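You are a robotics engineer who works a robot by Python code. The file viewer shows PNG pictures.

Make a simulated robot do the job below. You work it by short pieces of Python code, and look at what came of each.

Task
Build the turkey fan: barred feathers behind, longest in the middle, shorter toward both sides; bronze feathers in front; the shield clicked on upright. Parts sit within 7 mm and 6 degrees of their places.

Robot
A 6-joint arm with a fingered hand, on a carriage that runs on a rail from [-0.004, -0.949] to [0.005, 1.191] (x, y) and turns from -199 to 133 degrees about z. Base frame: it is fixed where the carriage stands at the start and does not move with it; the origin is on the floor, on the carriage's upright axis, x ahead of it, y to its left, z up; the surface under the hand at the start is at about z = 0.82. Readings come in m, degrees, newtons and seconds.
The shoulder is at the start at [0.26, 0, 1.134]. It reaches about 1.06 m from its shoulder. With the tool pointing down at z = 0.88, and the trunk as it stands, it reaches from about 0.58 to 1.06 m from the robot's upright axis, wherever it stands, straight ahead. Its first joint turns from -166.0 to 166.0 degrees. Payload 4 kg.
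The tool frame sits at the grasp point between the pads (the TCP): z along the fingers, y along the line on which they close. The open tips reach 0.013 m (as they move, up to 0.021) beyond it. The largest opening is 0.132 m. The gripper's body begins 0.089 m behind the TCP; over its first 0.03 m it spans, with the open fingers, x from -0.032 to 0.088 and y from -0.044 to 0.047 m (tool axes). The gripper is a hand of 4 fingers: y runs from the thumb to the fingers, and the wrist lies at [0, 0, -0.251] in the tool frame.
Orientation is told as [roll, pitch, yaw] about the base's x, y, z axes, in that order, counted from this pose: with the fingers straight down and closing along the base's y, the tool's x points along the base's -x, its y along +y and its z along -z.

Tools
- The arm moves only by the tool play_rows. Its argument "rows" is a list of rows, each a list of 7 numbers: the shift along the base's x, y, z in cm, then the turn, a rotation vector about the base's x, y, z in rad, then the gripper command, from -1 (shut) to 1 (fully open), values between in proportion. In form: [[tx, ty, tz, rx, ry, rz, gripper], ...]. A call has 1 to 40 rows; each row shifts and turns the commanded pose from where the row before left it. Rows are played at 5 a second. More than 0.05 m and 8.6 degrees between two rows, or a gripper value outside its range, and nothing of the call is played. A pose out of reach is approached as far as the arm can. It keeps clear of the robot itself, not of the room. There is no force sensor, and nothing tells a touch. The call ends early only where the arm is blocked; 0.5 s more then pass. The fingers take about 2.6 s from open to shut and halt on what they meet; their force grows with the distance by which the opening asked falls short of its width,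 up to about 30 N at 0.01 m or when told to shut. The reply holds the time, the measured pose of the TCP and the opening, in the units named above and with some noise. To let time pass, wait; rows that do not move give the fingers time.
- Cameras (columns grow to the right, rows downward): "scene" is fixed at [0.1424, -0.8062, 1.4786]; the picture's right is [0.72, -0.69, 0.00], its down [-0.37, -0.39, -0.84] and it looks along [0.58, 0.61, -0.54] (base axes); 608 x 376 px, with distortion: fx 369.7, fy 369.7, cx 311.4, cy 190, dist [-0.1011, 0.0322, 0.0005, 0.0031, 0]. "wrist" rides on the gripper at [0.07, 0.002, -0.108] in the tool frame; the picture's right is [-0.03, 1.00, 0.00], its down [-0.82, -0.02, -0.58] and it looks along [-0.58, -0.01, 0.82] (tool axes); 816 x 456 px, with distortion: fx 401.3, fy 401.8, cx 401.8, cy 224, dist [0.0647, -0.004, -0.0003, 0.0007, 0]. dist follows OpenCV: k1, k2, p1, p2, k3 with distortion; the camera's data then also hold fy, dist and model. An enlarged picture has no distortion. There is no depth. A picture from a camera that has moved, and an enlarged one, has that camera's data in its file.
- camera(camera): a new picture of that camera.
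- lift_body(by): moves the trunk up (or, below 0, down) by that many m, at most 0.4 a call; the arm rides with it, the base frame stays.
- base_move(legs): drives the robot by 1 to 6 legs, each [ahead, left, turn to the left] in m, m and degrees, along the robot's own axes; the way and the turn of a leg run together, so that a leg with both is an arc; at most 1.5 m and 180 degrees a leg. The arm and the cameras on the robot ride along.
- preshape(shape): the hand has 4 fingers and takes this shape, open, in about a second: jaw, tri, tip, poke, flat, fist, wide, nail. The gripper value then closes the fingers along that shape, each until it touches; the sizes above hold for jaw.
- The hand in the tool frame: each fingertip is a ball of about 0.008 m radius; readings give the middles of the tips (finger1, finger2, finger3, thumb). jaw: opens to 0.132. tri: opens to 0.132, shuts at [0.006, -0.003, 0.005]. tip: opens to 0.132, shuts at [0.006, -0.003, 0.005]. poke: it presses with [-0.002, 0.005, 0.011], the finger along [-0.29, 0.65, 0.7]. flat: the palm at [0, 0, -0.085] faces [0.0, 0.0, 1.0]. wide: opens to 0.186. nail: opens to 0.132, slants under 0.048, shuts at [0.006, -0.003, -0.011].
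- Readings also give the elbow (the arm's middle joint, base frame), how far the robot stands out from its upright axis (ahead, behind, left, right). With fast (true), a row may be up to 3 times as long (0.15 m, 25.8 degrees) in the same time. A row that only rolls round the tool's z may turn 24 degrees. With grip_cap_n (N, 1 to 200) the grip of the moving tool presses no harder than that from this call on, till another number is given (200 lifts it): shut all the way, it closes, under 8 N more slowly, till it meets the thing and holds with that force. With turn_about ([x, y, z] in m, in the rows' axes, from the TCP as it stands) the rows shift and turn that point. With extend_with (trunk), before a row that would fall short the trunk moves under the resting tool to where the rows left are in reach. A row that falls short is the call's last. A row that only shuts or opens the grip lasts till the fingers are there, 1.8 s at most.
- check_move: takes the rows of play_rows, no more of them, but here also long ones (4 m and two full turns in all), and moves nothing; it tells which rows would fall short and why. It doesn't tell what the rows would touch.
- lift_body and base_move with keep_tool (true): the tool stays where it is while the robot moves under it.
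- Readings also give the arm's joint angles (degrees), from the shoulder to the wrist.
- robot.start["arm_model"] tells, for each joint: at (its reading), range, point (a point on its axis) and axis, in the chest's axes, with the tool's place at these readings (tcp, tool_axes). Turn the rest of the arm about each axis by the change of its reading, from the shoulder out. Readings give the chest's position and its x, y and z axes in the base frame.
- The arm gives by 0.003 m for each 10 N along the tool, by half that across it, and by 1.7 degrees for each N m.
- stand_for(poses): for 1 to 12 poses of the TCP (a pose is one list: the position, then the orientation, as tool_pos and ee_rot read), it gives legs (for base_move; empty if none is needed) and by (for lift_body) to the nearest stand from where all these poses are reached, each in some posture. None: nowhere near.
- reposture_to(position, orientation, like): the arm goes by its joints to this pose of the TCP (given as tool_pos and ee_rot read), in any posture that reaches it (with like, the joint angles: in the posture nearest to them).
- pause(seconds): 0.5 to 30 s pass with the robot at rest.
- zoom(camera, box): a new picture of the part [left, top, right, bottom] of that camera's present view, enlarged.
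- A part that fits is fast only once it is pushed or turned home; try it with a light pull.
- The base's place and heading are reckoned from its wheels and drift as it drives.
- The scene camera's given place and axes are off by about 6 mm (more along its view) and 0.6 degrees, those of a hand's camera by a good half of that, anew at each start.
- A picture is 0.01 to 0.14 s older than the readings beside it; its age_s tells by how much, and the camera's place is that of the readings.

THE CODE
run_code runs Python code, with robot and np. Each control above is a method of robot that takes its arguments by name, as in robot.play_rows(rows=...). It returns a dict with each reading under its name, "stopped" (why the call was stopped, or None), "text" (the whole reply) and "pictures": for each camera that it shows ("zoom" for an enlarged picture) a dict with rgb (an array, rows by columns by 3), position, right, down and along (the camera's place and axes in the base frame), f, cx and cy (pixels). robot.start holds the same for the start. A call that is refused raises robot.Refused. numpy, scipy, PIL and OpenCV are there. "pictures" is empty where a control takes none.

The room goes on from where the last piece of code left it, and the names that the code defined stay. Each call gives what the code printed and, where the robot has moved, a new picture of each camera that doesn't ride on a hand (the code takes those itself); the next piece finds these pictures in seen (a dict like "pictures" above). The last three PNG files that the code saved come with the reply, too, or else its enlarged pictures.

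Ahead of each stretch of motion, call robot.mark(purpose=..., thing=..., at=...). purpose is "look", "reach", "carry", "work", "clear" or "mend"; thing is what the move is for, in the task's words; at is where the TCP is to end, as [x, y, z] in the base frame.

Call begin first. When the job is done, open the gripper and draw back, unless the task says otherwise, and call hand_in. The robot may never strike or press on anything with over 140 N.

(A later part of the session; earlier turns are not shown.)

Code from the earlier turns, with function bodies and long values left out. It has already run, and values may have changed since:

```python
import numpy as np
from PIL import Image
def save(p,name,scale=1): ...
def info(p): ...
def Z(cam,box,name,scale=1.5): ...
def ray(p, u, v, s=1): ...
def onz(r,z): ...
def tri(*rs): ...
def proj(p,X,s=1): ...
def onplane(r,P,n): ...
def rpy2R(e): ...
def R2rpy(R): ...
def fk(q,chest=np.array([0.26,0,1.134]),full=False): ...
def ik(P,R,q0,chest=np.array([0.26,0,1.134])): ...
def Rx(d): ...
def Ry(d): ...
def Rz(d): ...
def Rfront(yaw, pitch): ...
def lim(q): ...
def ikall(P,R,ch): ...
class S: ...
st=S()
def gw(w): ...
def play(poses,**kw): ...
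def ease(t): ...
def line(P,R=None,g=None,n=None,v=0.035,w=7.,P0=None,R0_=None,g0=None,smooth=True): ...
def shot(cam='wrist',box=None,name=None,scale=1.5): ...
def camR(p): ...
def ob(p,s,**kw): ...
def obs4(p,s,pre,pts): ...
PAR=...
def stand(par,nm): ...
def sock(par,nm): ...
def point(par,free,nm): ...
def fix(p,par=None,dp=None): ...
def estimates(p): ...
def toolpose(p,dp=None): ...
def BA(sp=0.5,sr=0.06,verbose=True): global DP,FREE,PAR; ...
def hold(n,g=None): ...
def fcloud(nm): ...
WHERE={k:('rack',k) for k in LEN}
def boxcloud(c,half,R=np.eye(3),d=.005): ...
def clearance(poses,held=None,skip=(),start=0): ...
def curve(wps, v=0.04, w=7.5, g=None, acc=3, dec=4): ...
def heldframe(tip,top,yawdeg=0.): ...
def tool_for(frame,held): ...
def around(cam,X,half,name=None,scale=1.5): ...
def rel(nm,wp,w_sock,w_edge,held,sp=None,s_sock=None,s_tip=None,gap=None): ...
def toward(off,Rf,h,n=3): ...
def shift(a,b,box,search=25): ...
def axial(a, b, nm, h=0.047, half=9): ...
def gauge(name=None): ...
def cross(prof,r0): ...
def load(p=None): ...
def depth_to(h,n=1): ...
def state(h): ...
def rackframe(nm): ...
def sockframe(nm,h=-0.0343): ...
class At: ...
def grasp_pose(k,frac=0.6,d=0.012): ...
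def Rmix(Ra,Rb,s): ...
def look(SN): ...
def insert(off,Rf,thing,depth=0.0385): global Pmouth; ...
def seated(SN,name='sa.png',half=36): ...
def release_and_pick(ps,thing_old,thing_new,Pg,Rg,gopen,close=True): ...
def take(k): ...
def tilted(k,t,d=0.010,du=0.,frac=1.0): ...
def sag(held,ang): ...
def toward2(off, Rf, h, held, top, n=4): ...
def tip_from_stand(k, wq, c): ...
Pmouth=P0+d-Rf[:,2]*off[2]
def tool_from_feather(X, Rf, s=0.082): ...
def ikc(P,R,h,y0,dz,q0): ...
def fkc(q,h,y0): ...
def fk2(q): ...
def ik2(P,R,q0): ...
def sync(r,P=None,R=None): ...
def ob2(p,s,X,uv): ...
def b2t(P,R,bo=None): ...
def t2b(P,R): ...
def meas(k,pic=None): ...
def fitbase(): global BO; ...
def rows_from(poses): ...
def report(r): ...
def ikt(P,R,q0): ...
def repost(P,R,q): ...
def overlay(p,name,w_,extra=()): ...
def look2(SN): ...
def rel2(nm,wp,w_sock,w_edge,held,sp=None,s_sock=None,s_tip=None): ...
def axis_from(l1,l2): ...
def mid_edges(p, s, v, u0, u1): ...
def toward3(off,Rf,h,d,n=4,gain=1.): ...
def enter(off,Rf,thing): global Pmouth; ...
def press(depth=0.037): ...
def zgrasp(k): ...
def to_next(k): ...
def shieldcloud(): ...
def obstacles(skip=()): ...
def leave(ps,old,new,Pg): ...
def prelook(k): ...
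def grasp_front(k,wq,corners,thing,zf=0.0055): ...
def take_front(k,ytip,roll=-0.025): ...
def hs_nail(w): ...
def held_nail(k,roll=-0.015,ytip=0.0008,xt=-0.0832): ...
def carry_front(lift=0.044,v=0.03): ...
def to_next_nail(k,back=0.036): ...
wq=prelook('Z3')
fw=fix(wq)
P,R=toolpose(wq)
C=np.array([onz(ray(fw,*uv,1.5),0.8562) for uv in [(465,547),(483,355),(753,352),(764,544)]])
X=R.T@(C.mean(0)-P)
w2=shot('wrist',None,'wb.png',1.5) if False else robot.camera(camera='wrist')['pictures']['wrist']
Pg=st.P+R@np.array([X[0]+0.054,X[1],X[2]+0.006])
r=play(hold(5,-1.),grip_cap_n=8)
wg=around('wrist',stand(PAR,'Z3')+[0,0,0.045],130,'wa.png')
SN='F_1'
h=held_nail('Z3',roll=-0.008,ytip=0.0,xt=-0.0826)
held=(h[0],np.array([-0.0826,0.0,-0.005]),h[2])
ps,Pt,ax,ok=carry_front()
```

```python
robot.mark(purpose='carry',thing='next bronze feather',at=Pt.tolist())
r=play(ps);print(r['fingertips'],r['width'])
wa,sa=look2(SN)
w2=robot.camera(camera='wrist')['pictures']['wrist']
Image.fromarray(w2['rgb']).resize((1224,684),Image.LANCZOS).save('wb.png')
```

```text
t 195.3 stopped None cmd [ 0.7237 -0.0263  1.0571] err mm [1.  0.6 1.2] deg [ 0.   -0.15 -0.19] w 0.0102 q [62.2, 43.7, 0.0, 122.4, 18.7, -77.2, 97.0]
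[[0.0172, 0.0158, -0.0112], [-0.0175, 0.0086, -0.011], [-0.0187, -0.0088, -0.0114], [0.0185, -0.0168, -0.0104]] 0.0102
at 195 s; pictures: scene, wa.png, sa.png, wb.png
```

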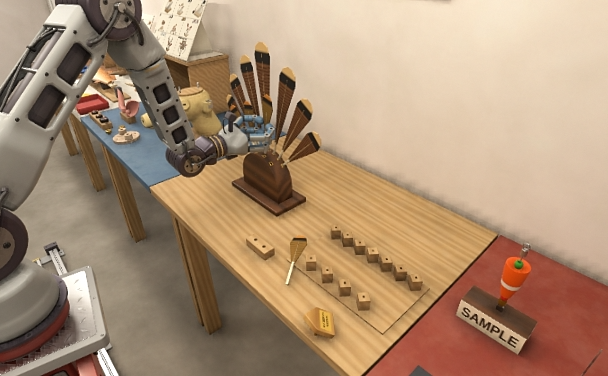

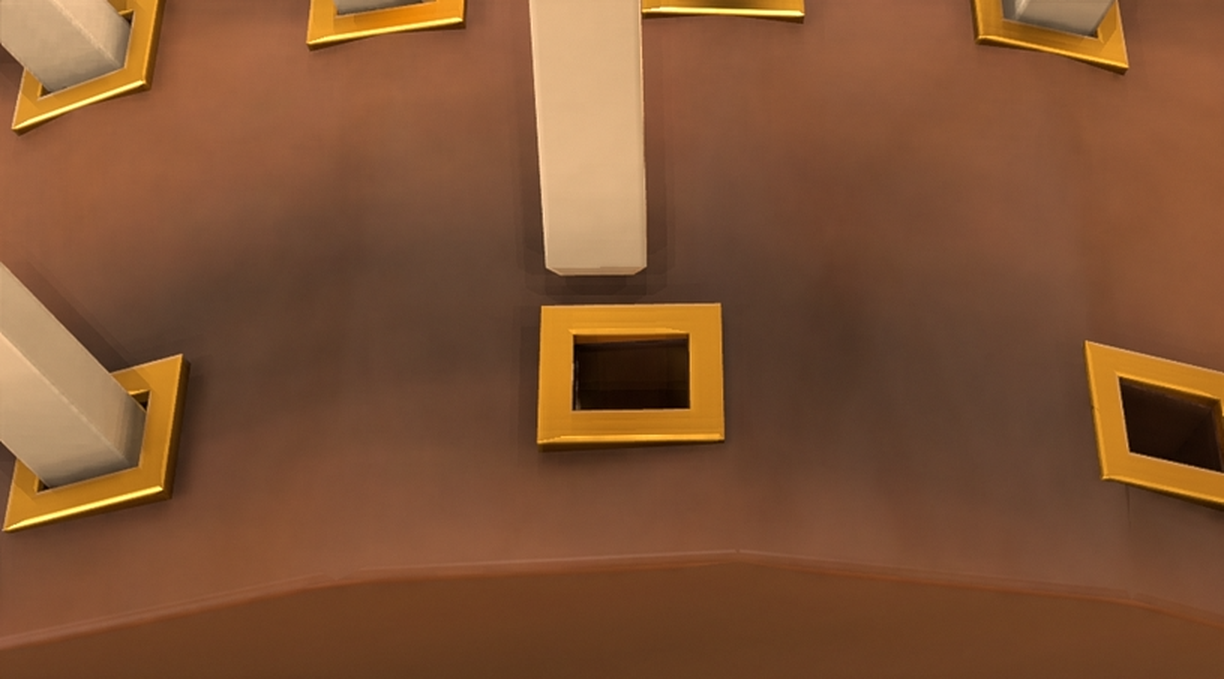

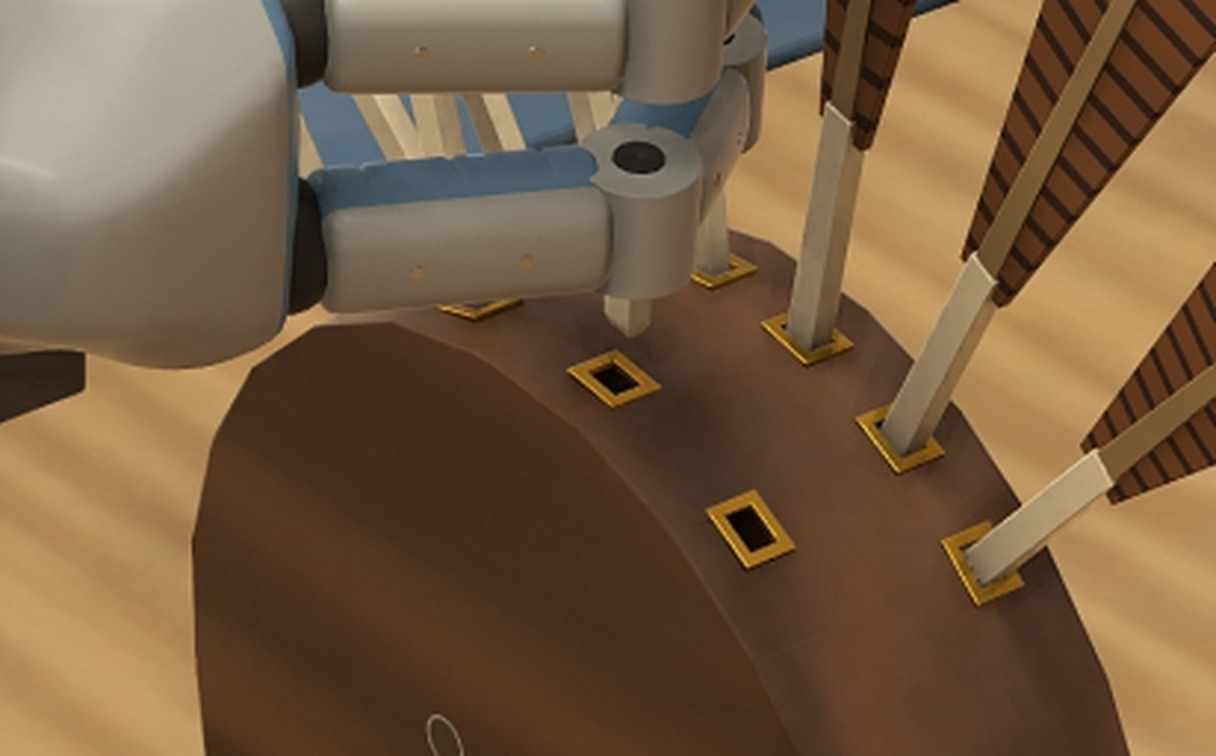

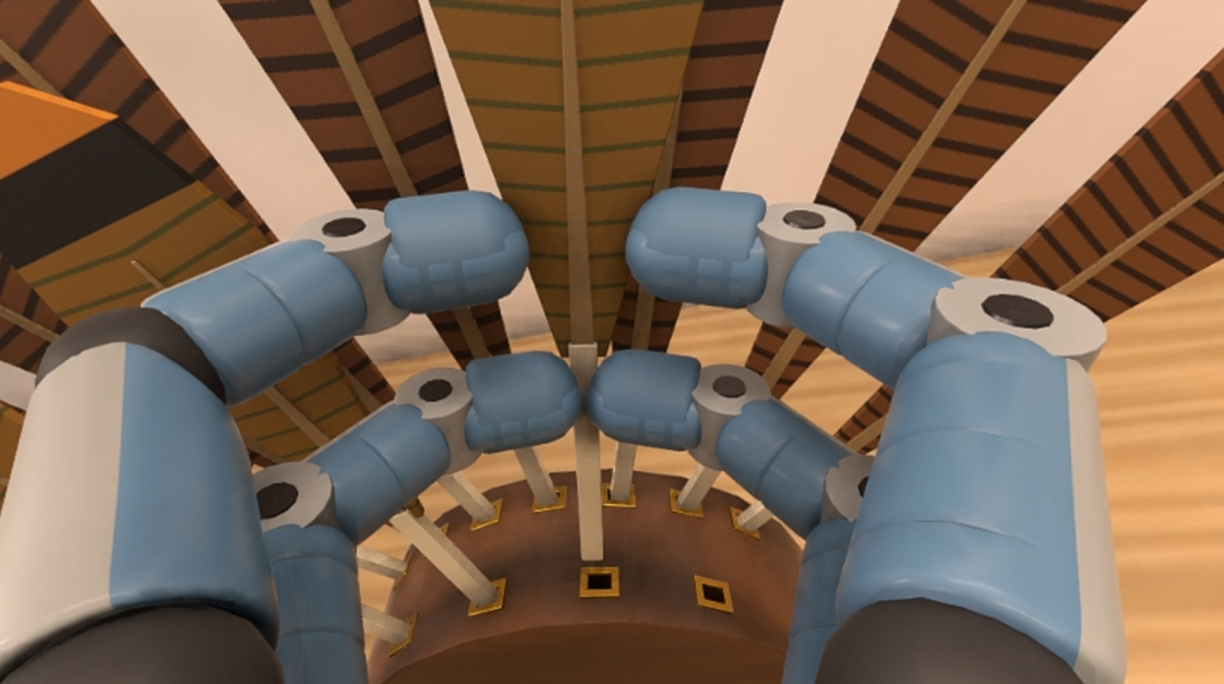

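```python
off,Rf=rel2(SN,wa,(631,370.5),(596,267),held,sa,(614,378),(628,331))
p=around('scene',sockframe(SN,0.08)[0],60,'sb.png',2)
```

```text
sock vs model [-1.01 -0.96 -0.  ] gap kin 9.0 offset u,n,s [ 1.82 -1.9   9.04]
gap scene 6.1 resid px [ 1.1 -0.9] offset [ 1.94 -3.9   6.14]
tip in tool [-85.5205  -0.1058  -1.4229]
at 195 s; pictures: sb.png
```

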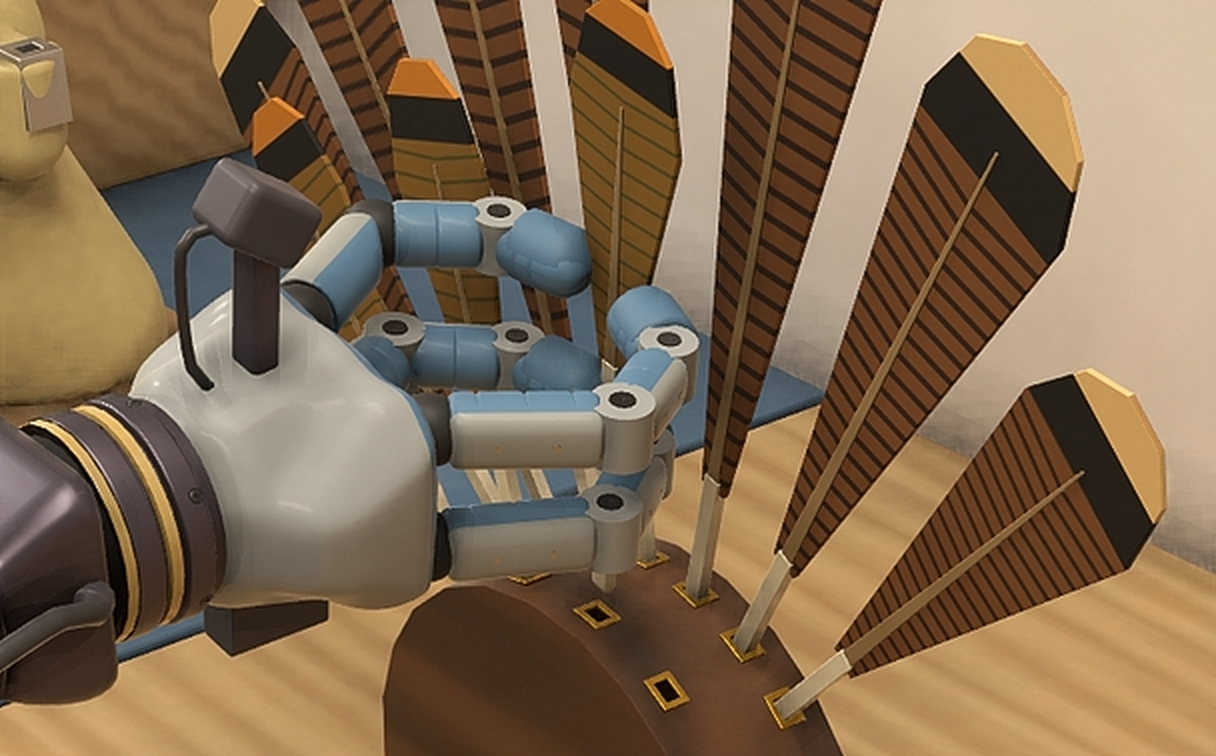

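```python
print({k:v for k,v in wg.items() if k not in('rgb',)})
P,R=meas(len(st.log));Pq,Rq=toolpose(wg)
Xt=Rq.T@(stand(PAR,'Z3')+[0,0,0.045]-Pq)
wg2=around('wrist',P+R@Xt,130,'wb.png')
s3=around('scene',sockframe(SN,0.004)[0],16,'sb.png',2)
print(s3['f'],s3['cx'],s3['cy'])
```

```text
{'position': array([ 0.5232, -0.4324,  0.9793]), 'right': array([-0.6456, -0.7632, -0.0268]), 'down': array([-0.4249,  0.3882, -0.8177]), 'along': array([ 0.6345, -0.5166, -0.575 ]), 'f': 1248.5, 'cx': 444.2, 'cy': 170.7, 'age_s': 0.117, 'cam': 'wrist', 'P': array([ 0.6085, -0.501 ,  0.9095]), 'R': array([[ 0.    , -0.6466,  0.7628],
       [-0.    , -0.7628, -0.6466],
       [ 1.    , -0.    , -0.    ]]), 'k': 81}
5241.4 979.7 686.6
at 195 s; pictures: wb.png, sb.png
```

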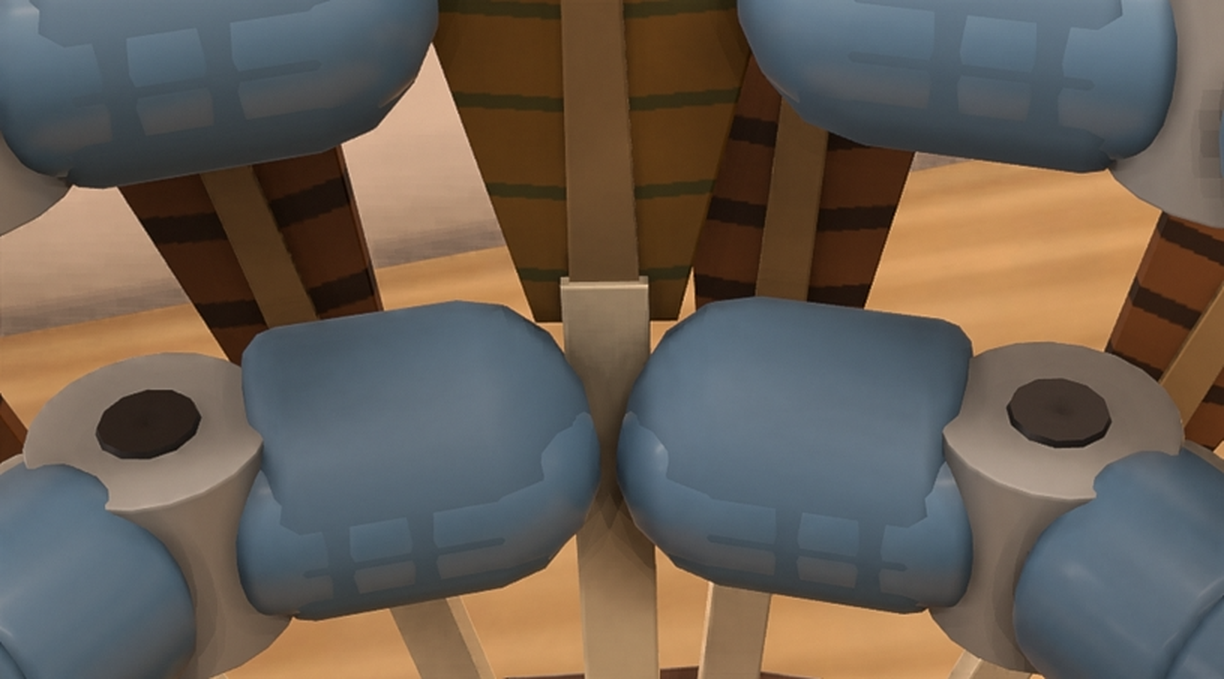

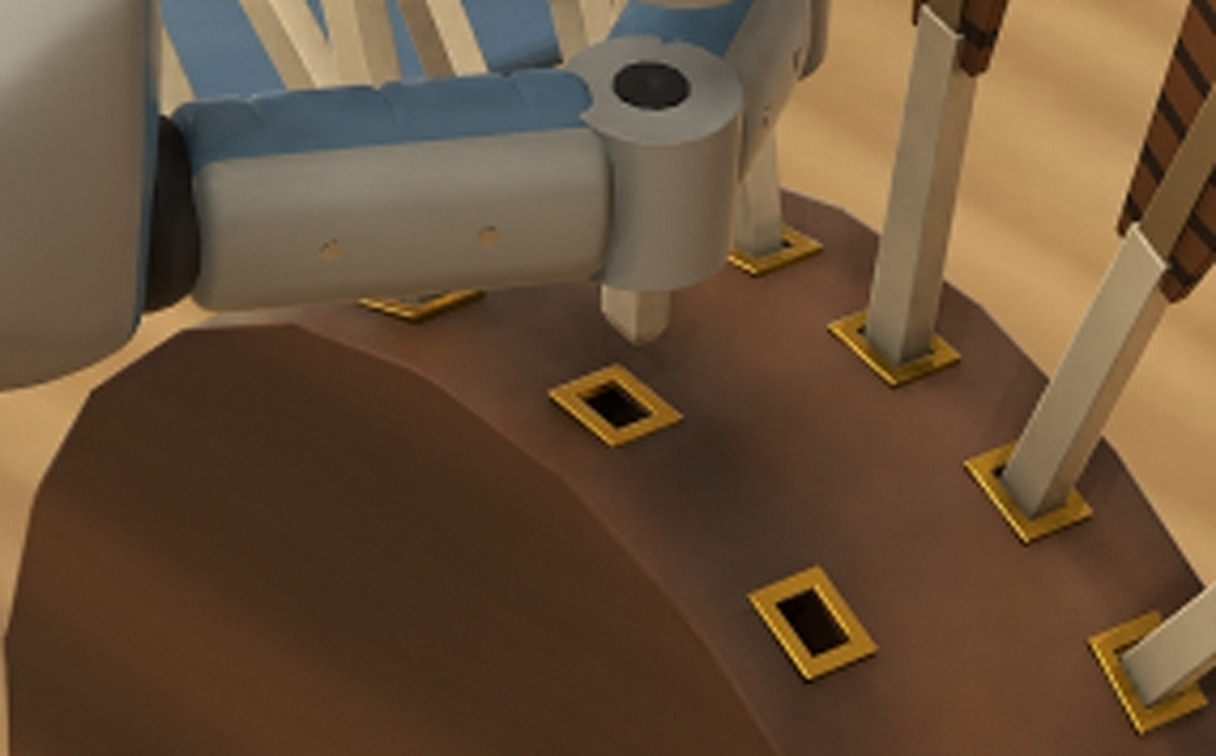

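```python
off,Rf=rel2(SN,wa,(631,370.5),(596,267),held,sa,(614,378),(627.7,326))
w2['cam']='wrist';w2['k']=wa['k'];w2['P']=wa['P'];w2['R']=wa['R']
d=axis_from((wg2,1.5,(593,0),(619,679)),(p,2,(622,108),(603.5,585)))
print(Rf.T@d,R.T@d,held[2][:,2])
```

```text
sock vs model [-1.01 -0.96 -0.  ] gap kin 9.0 offset u,n,s [ 1.82 -1.9   9.04]
gap scene 6.9 resid px [-1.1  1. ] offset [ 1.91 -3.34  6.94]
tip in tool [-84.7163  -0.079   -1.9684]
plane angle 48.7
[-0.0118  0.0387  0.9992] [ 0.9995  0.0039 -0.0313] [ 1.    -0.008  0.004]
at 195 s; pictures: none, as the robot has not moved
```

```python
off=np.array([0.0019,-0.0030,0.0074])
ps=toward3(off,Rf,0.003,d,n=4,gain=0.9)
robot.mark(purpose='carry',thing='next bronze feather',at=ps[-1][0].tolist())
r=play(ps);print(r['fingertips'])
held=(held[0],np.array([-0.0840,-0.0001,-0.0023]),held[2])
wa,sa=look2(SN)
```

```text
turn deg [1.99 0.61 0.  ]
t 196.2 stopped None cmd [ 0.7237 -0.0265  1.0525] err mm [ 0.3 -0.8  0.1] deg [ 0.12  0.03 -0.12] w 0.0102 q [62.6, 43.1, 0.0, 122.8, 18.0, -74.8, 96.6]
[[0.0172, 0.0158, -0.0112], [-0.0181, 0.0072, -0.0107], [-0.0187, -0.0088, -0.0114], [0.0185, -0.0168, -0.0104]]
at 196 s; pictures: scene, wa.png, sa.png
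```

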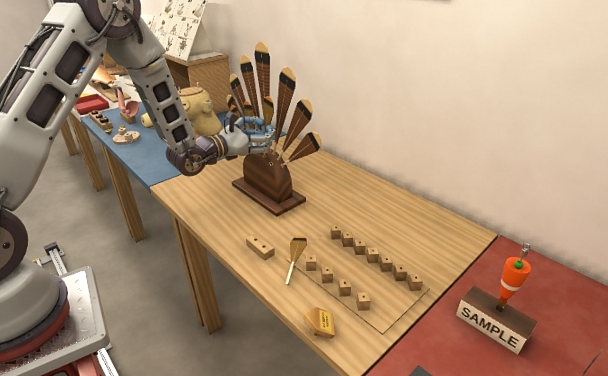

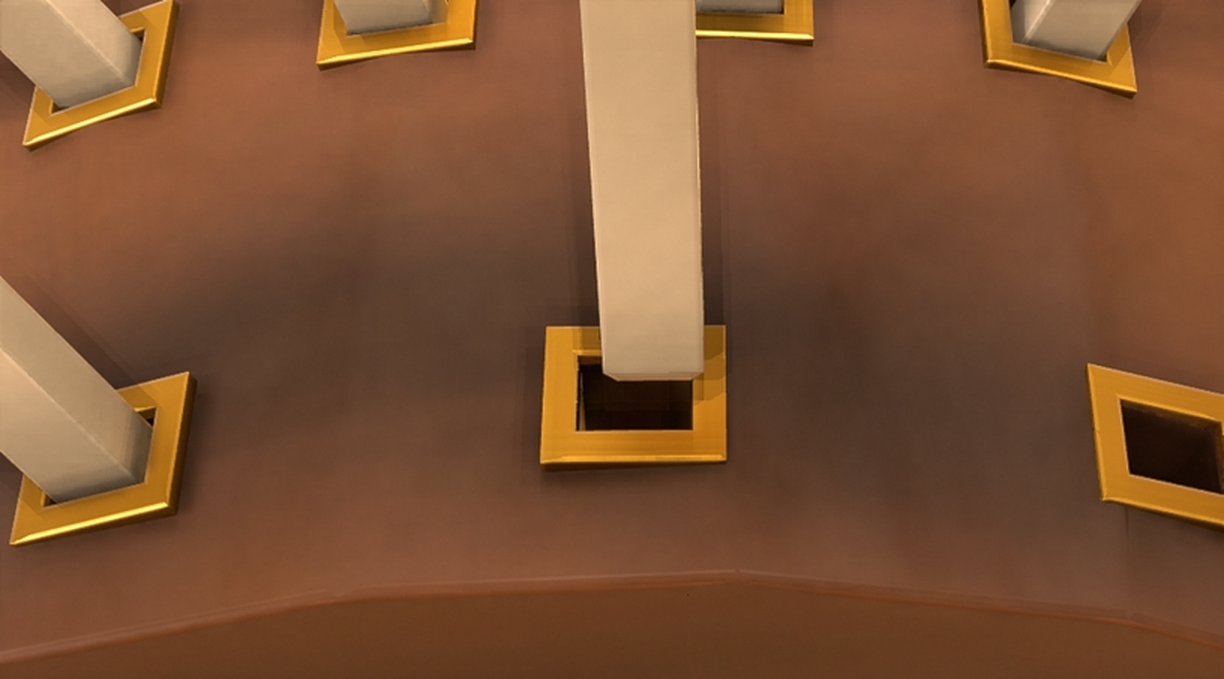

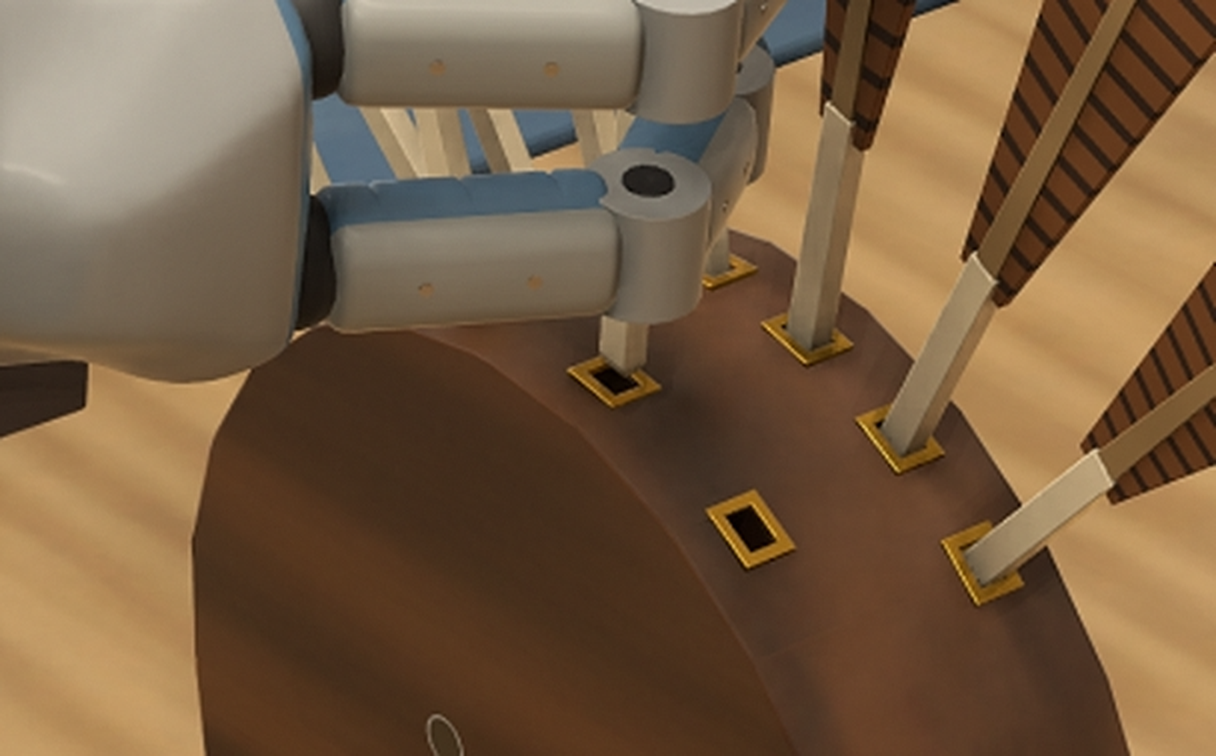

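```python
off,Rf=rel2(SN,wa,(634.5,392.5),(653,373),held,sa,(614,378),(623,364))
if abs(off[0])<0.002 and abs(off[1])<0.002:
    r=enter(off,Rf,'next bronze feather')
    wa,sa=look2(SN)
```

```text
sock vs model [-1.09  0.67  0.  ] gap kin 2.5 offset u,n,s [-1.26 -0.62  2.39]
gap scene 3.2 resid px [-1.7  1.2] offset [-1.29 -0.18  3.09]
tip in tool [-83.3854  -0.0708  -2.8147]
t 197.3 stopped None cmd [ 0.7235 -0.0239  1.0457] err mm [0.1 0.7 3. ] deg [ 0.12 -0.16 -0.09] w 0.0102 q [62.1, 43.8, 0.0, 122.5, 18.4, -75.4, 96.6]
at 197 s; pictures: scene, wa.png, sa.png
```

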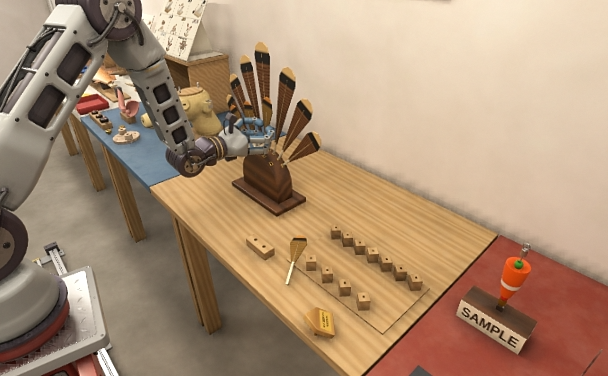

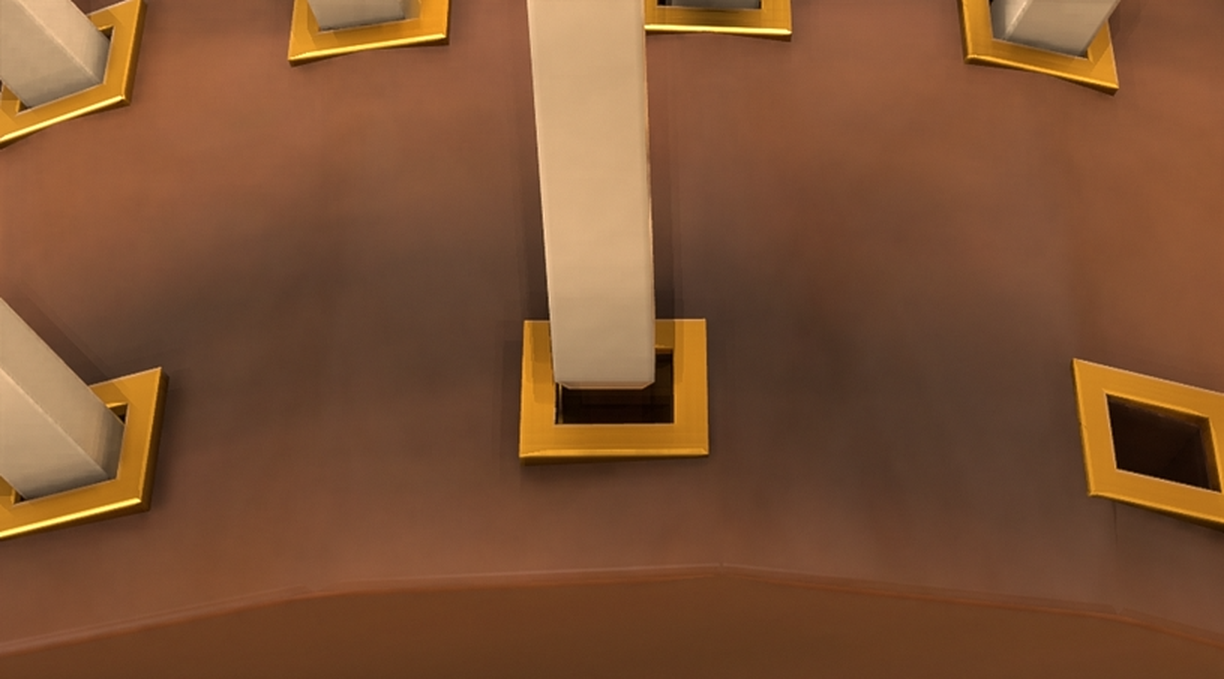

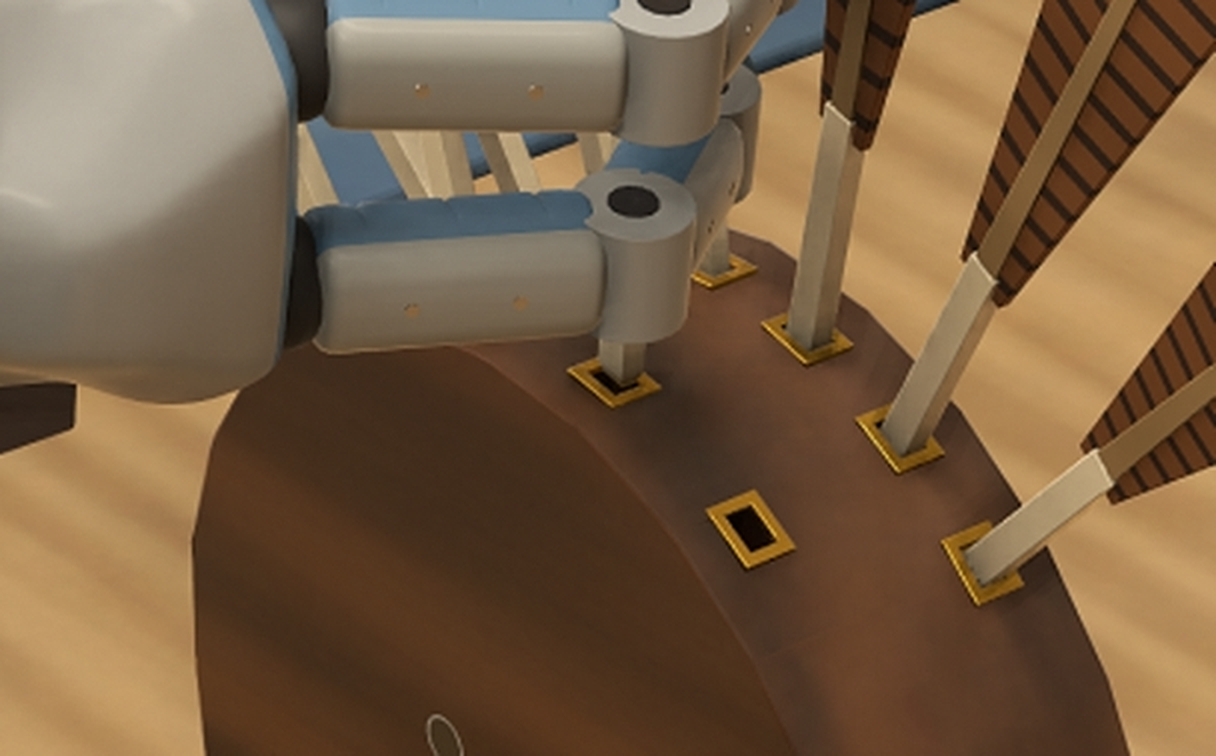

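```python
off,Rf=rel2(SN,wa,(614,387),(604,382),held,sa,(614,378),(622,376))
Xm,_=sockframe(SN,0);fw=fix(wa)
Xs=onplane(ray(fw,614,387,1.5),Xm,Rf[:,2])
for g in (0,0.0006,0.001,0.0018):
    print(g,(Rf.T@(onplane(ray(fw,604,382,1.5),Xm+Rf[:,2]*g,Rf[:,2])-Xs)*1e3).round(2),(Rf.T@(onplane(ray(fw,604,388,1.5),Xm+Rf[:,2]*g,Rf[:,2])-Xs)*1e3).round(2))
for uv in [(555,424),(673,424),(672,350)]: print((Rf.T@(onplane(ray(fw,*uv,1.5),Xm,Rf[:,2])-Xs)*1e3).round(2))
print(Pmouth,st.P,meas(len(st.log))[0])
```

```text
sock vs model [-0.21  0.47 -0.  ] gap kin -2.1 offset u,n,s [ 0.62 -2.54 -2.15]
gap scene -0.8 resid px [-1.7  1.1] offset [ 0.58 -1.69 -0.85]
tip in tool [-82.7269   0.4196  -0.9892]
0 [ 0.61 -0.35  0.  ] [ 0.61  0.06 -0.  ]
0.0006 [0.6  0.04 0.6 ] [0.59 0.45 0.6 ]
0.001 [0.58 0.3  1.  ] [0.58 0.71 1.  ]
0.0018 [0.56 0.83 1.8 ] [0.56 1.23 1.8 ]
[ 3.54  2.47 -0.  ]
[-3.58  2.54  0.  ]
[-3.56 -2.53  0.  ]
[ 0.7235 -0.0246  1.0497] [ 0.7235 -0.0239  1.0457] [ 0.7236 -0.0232  1.0487]
at 197 s; pictures: none, as the robot has not moved
```

```python
P,R=meas(len(st.log))
wg3=around('wrist',P+R@Xt,130,'wb.png');print(st.last['fingertips'])
```

```text
[[0.0172, 0.0158, -0.0112], [-0.0181, 0.0072, -0.0107], [-0.0187, -0.0088, -0.0114], [0.0197, -0.0168, -0.0111]]
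at 197 s; pictures: wb.png
```

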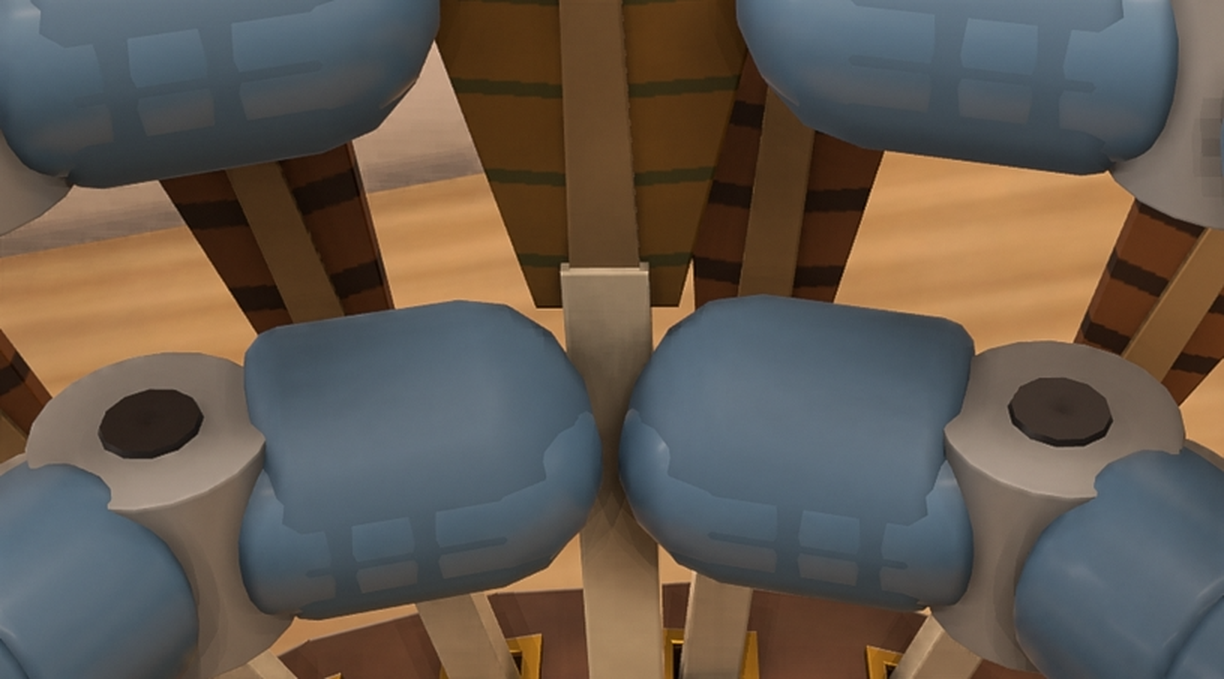

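```python
Pm=meas(len(st.log))[0]
lat=Rf@np.array([-0.0006,0.0019,0]);base=st.P+Rf[:,2]*0.003   # aim at which the tip just touches the rim
Pmouth=base+lat-Rf[:,2]*0.0005
robot.mark(purpose='mend',thing='next bronze feather',at=(Pmouth-Rf[:,2]*0.004).tolist())
Rr=st.R.copy()
r=play([(base+Rf[:,2]*0.0012,Rr,-1.),(base+lat+Rf[:,2]*0.0018,Rr,-1.),(base+lat+Rf[:,2]*0.0012,Rr,-1.),(Pmouth-Rf[:,2]*0.001,Rr,-1.),(Pmouth-Rf[:,2]*0.0035,Rr,-1.)])
wa,sa=look2(SN)
```

```text
t 198.8 stopped None cmd [ 0.7216 -0.0243  1.0446] err mm [ 0.7 -0.1  0.9] deg [ 0.22 -0.08 -0.08] w 0.0101 q [62.2, 44.1, 0.0, 122.7, 18.3, -75.8, 96.9]
at 199 s; pictures: scene, wa.png, sa.png
```

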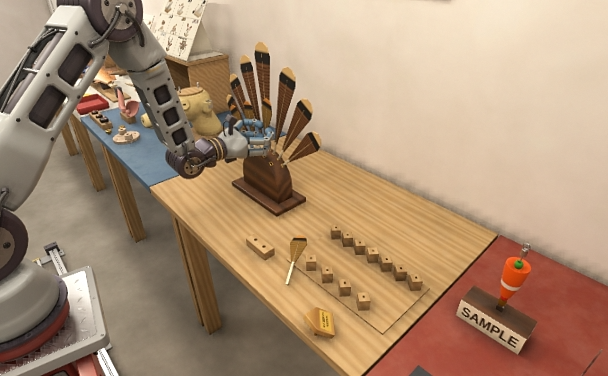

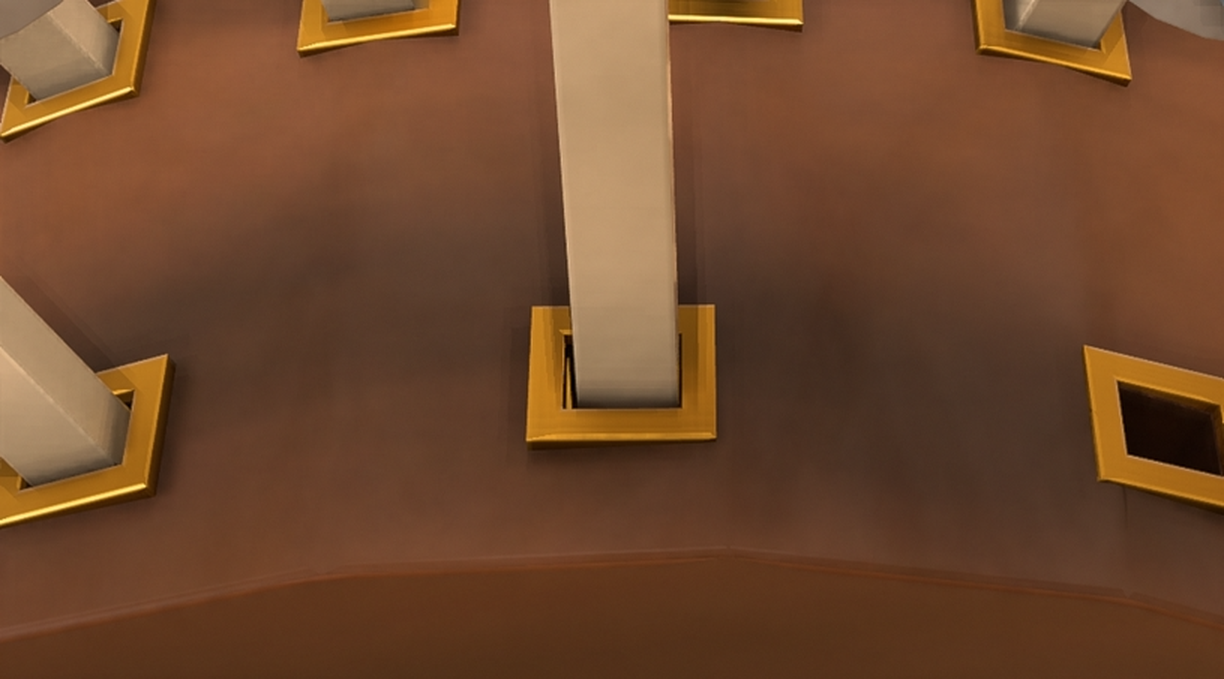

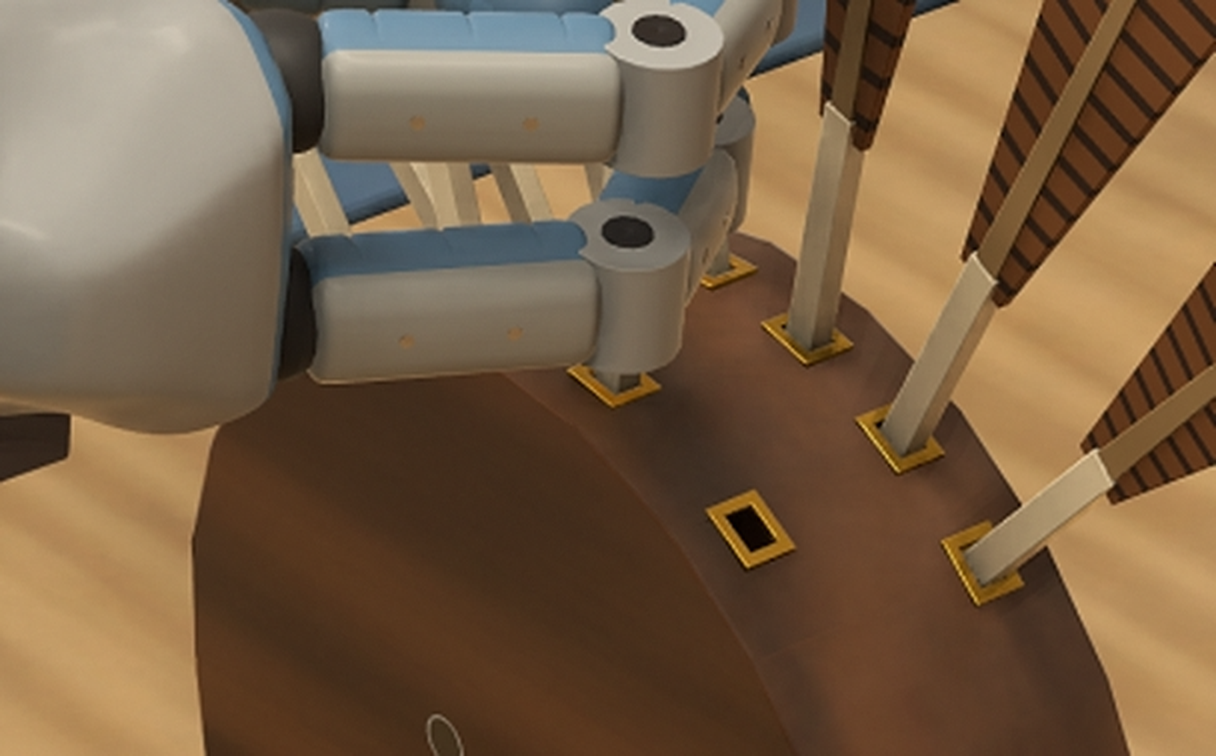

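```python
robot.mark(purpose='work',thing='next bronze feather',at=(Pmouth-Rf[:,2]*0.0365).tolist())
r=press(0.0365);print(r['fingertips'])
wa=around('wrist',sockframe(SN,0.03)[0],130,'wa.png')
X,Rf=sockframe(SN,0.0395);print(proj(fix(wa),[X],1.5))
sp=seated(SN)
```

```text
t 200.1 stopped None cmd [ 0.7216 -0.018   1.0122] err mm [1.3 0.3 1.5] deg [ 0.17  0.01 -0.08] w 0.0101 q [61.4, 48.5, 0.0, 121.1, 18.9, -78.4, 97.6]
[[0.0182, 0.0162, -0.0123], [-0.0181, 0.0072, -0.0107], [-0.0181, -0.0083, -0.0111], [0.0196, -0.0168, -0.0114]]
[[604.6705 240.6048]]
at 200 s; pictures: scene, wa.png, sa.png
```

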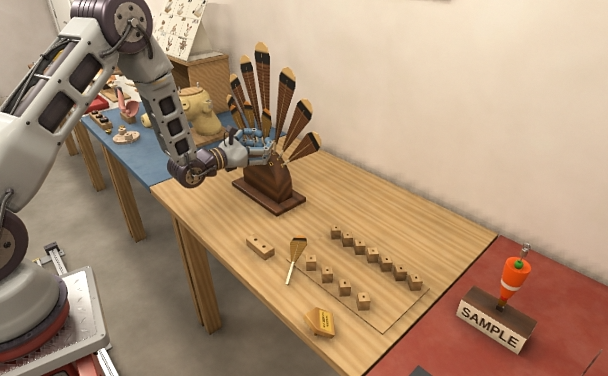

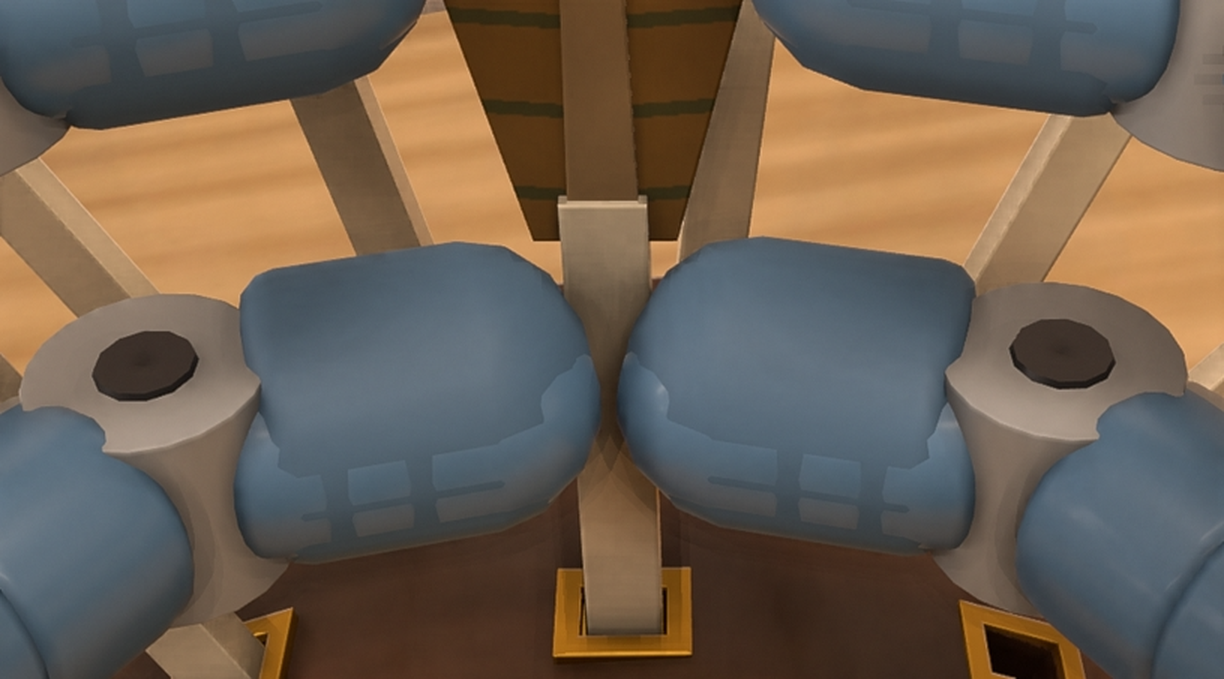

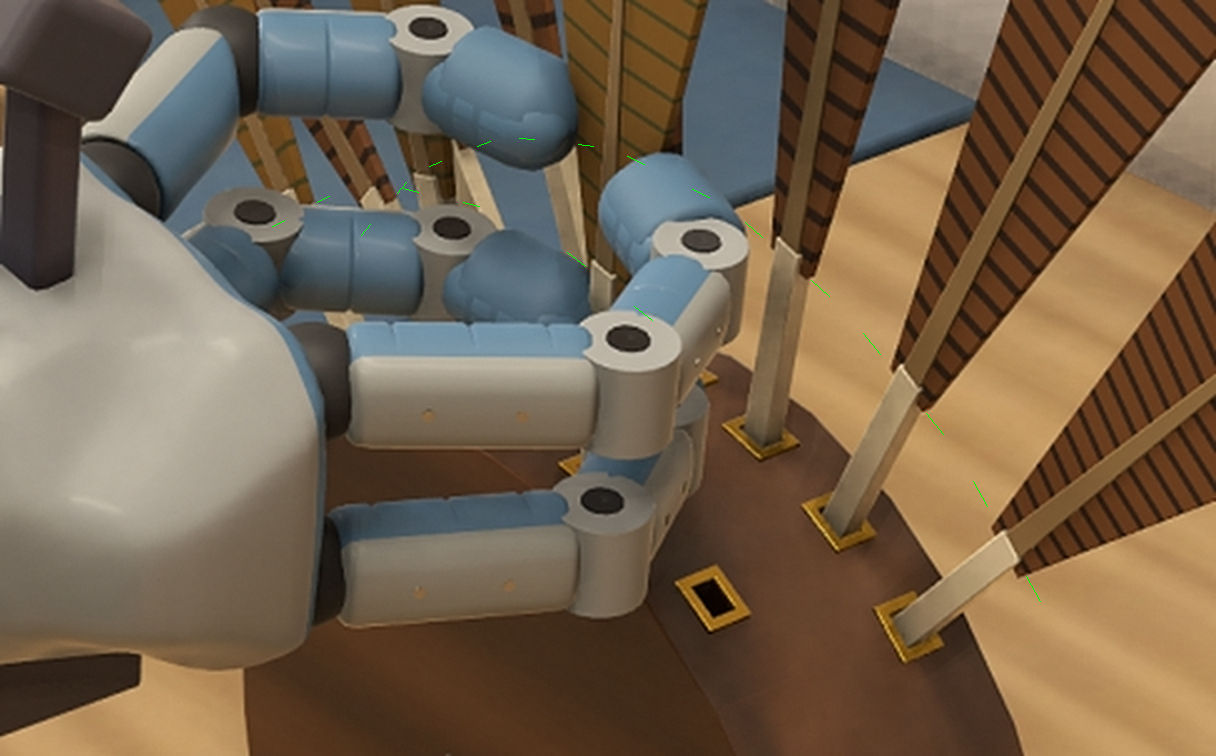

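```python
WHERE['Z3']=('sock','F_1')
pf=around('scene',np.array([0.595,-0.275,0.83]),42,'sa.png',2)
pf2=around('scene',np.array([0.64,-0.245,0.828]),30,'sb.png',2)
```

```text
at 200 s; pictures: sa.png, sb.png
```

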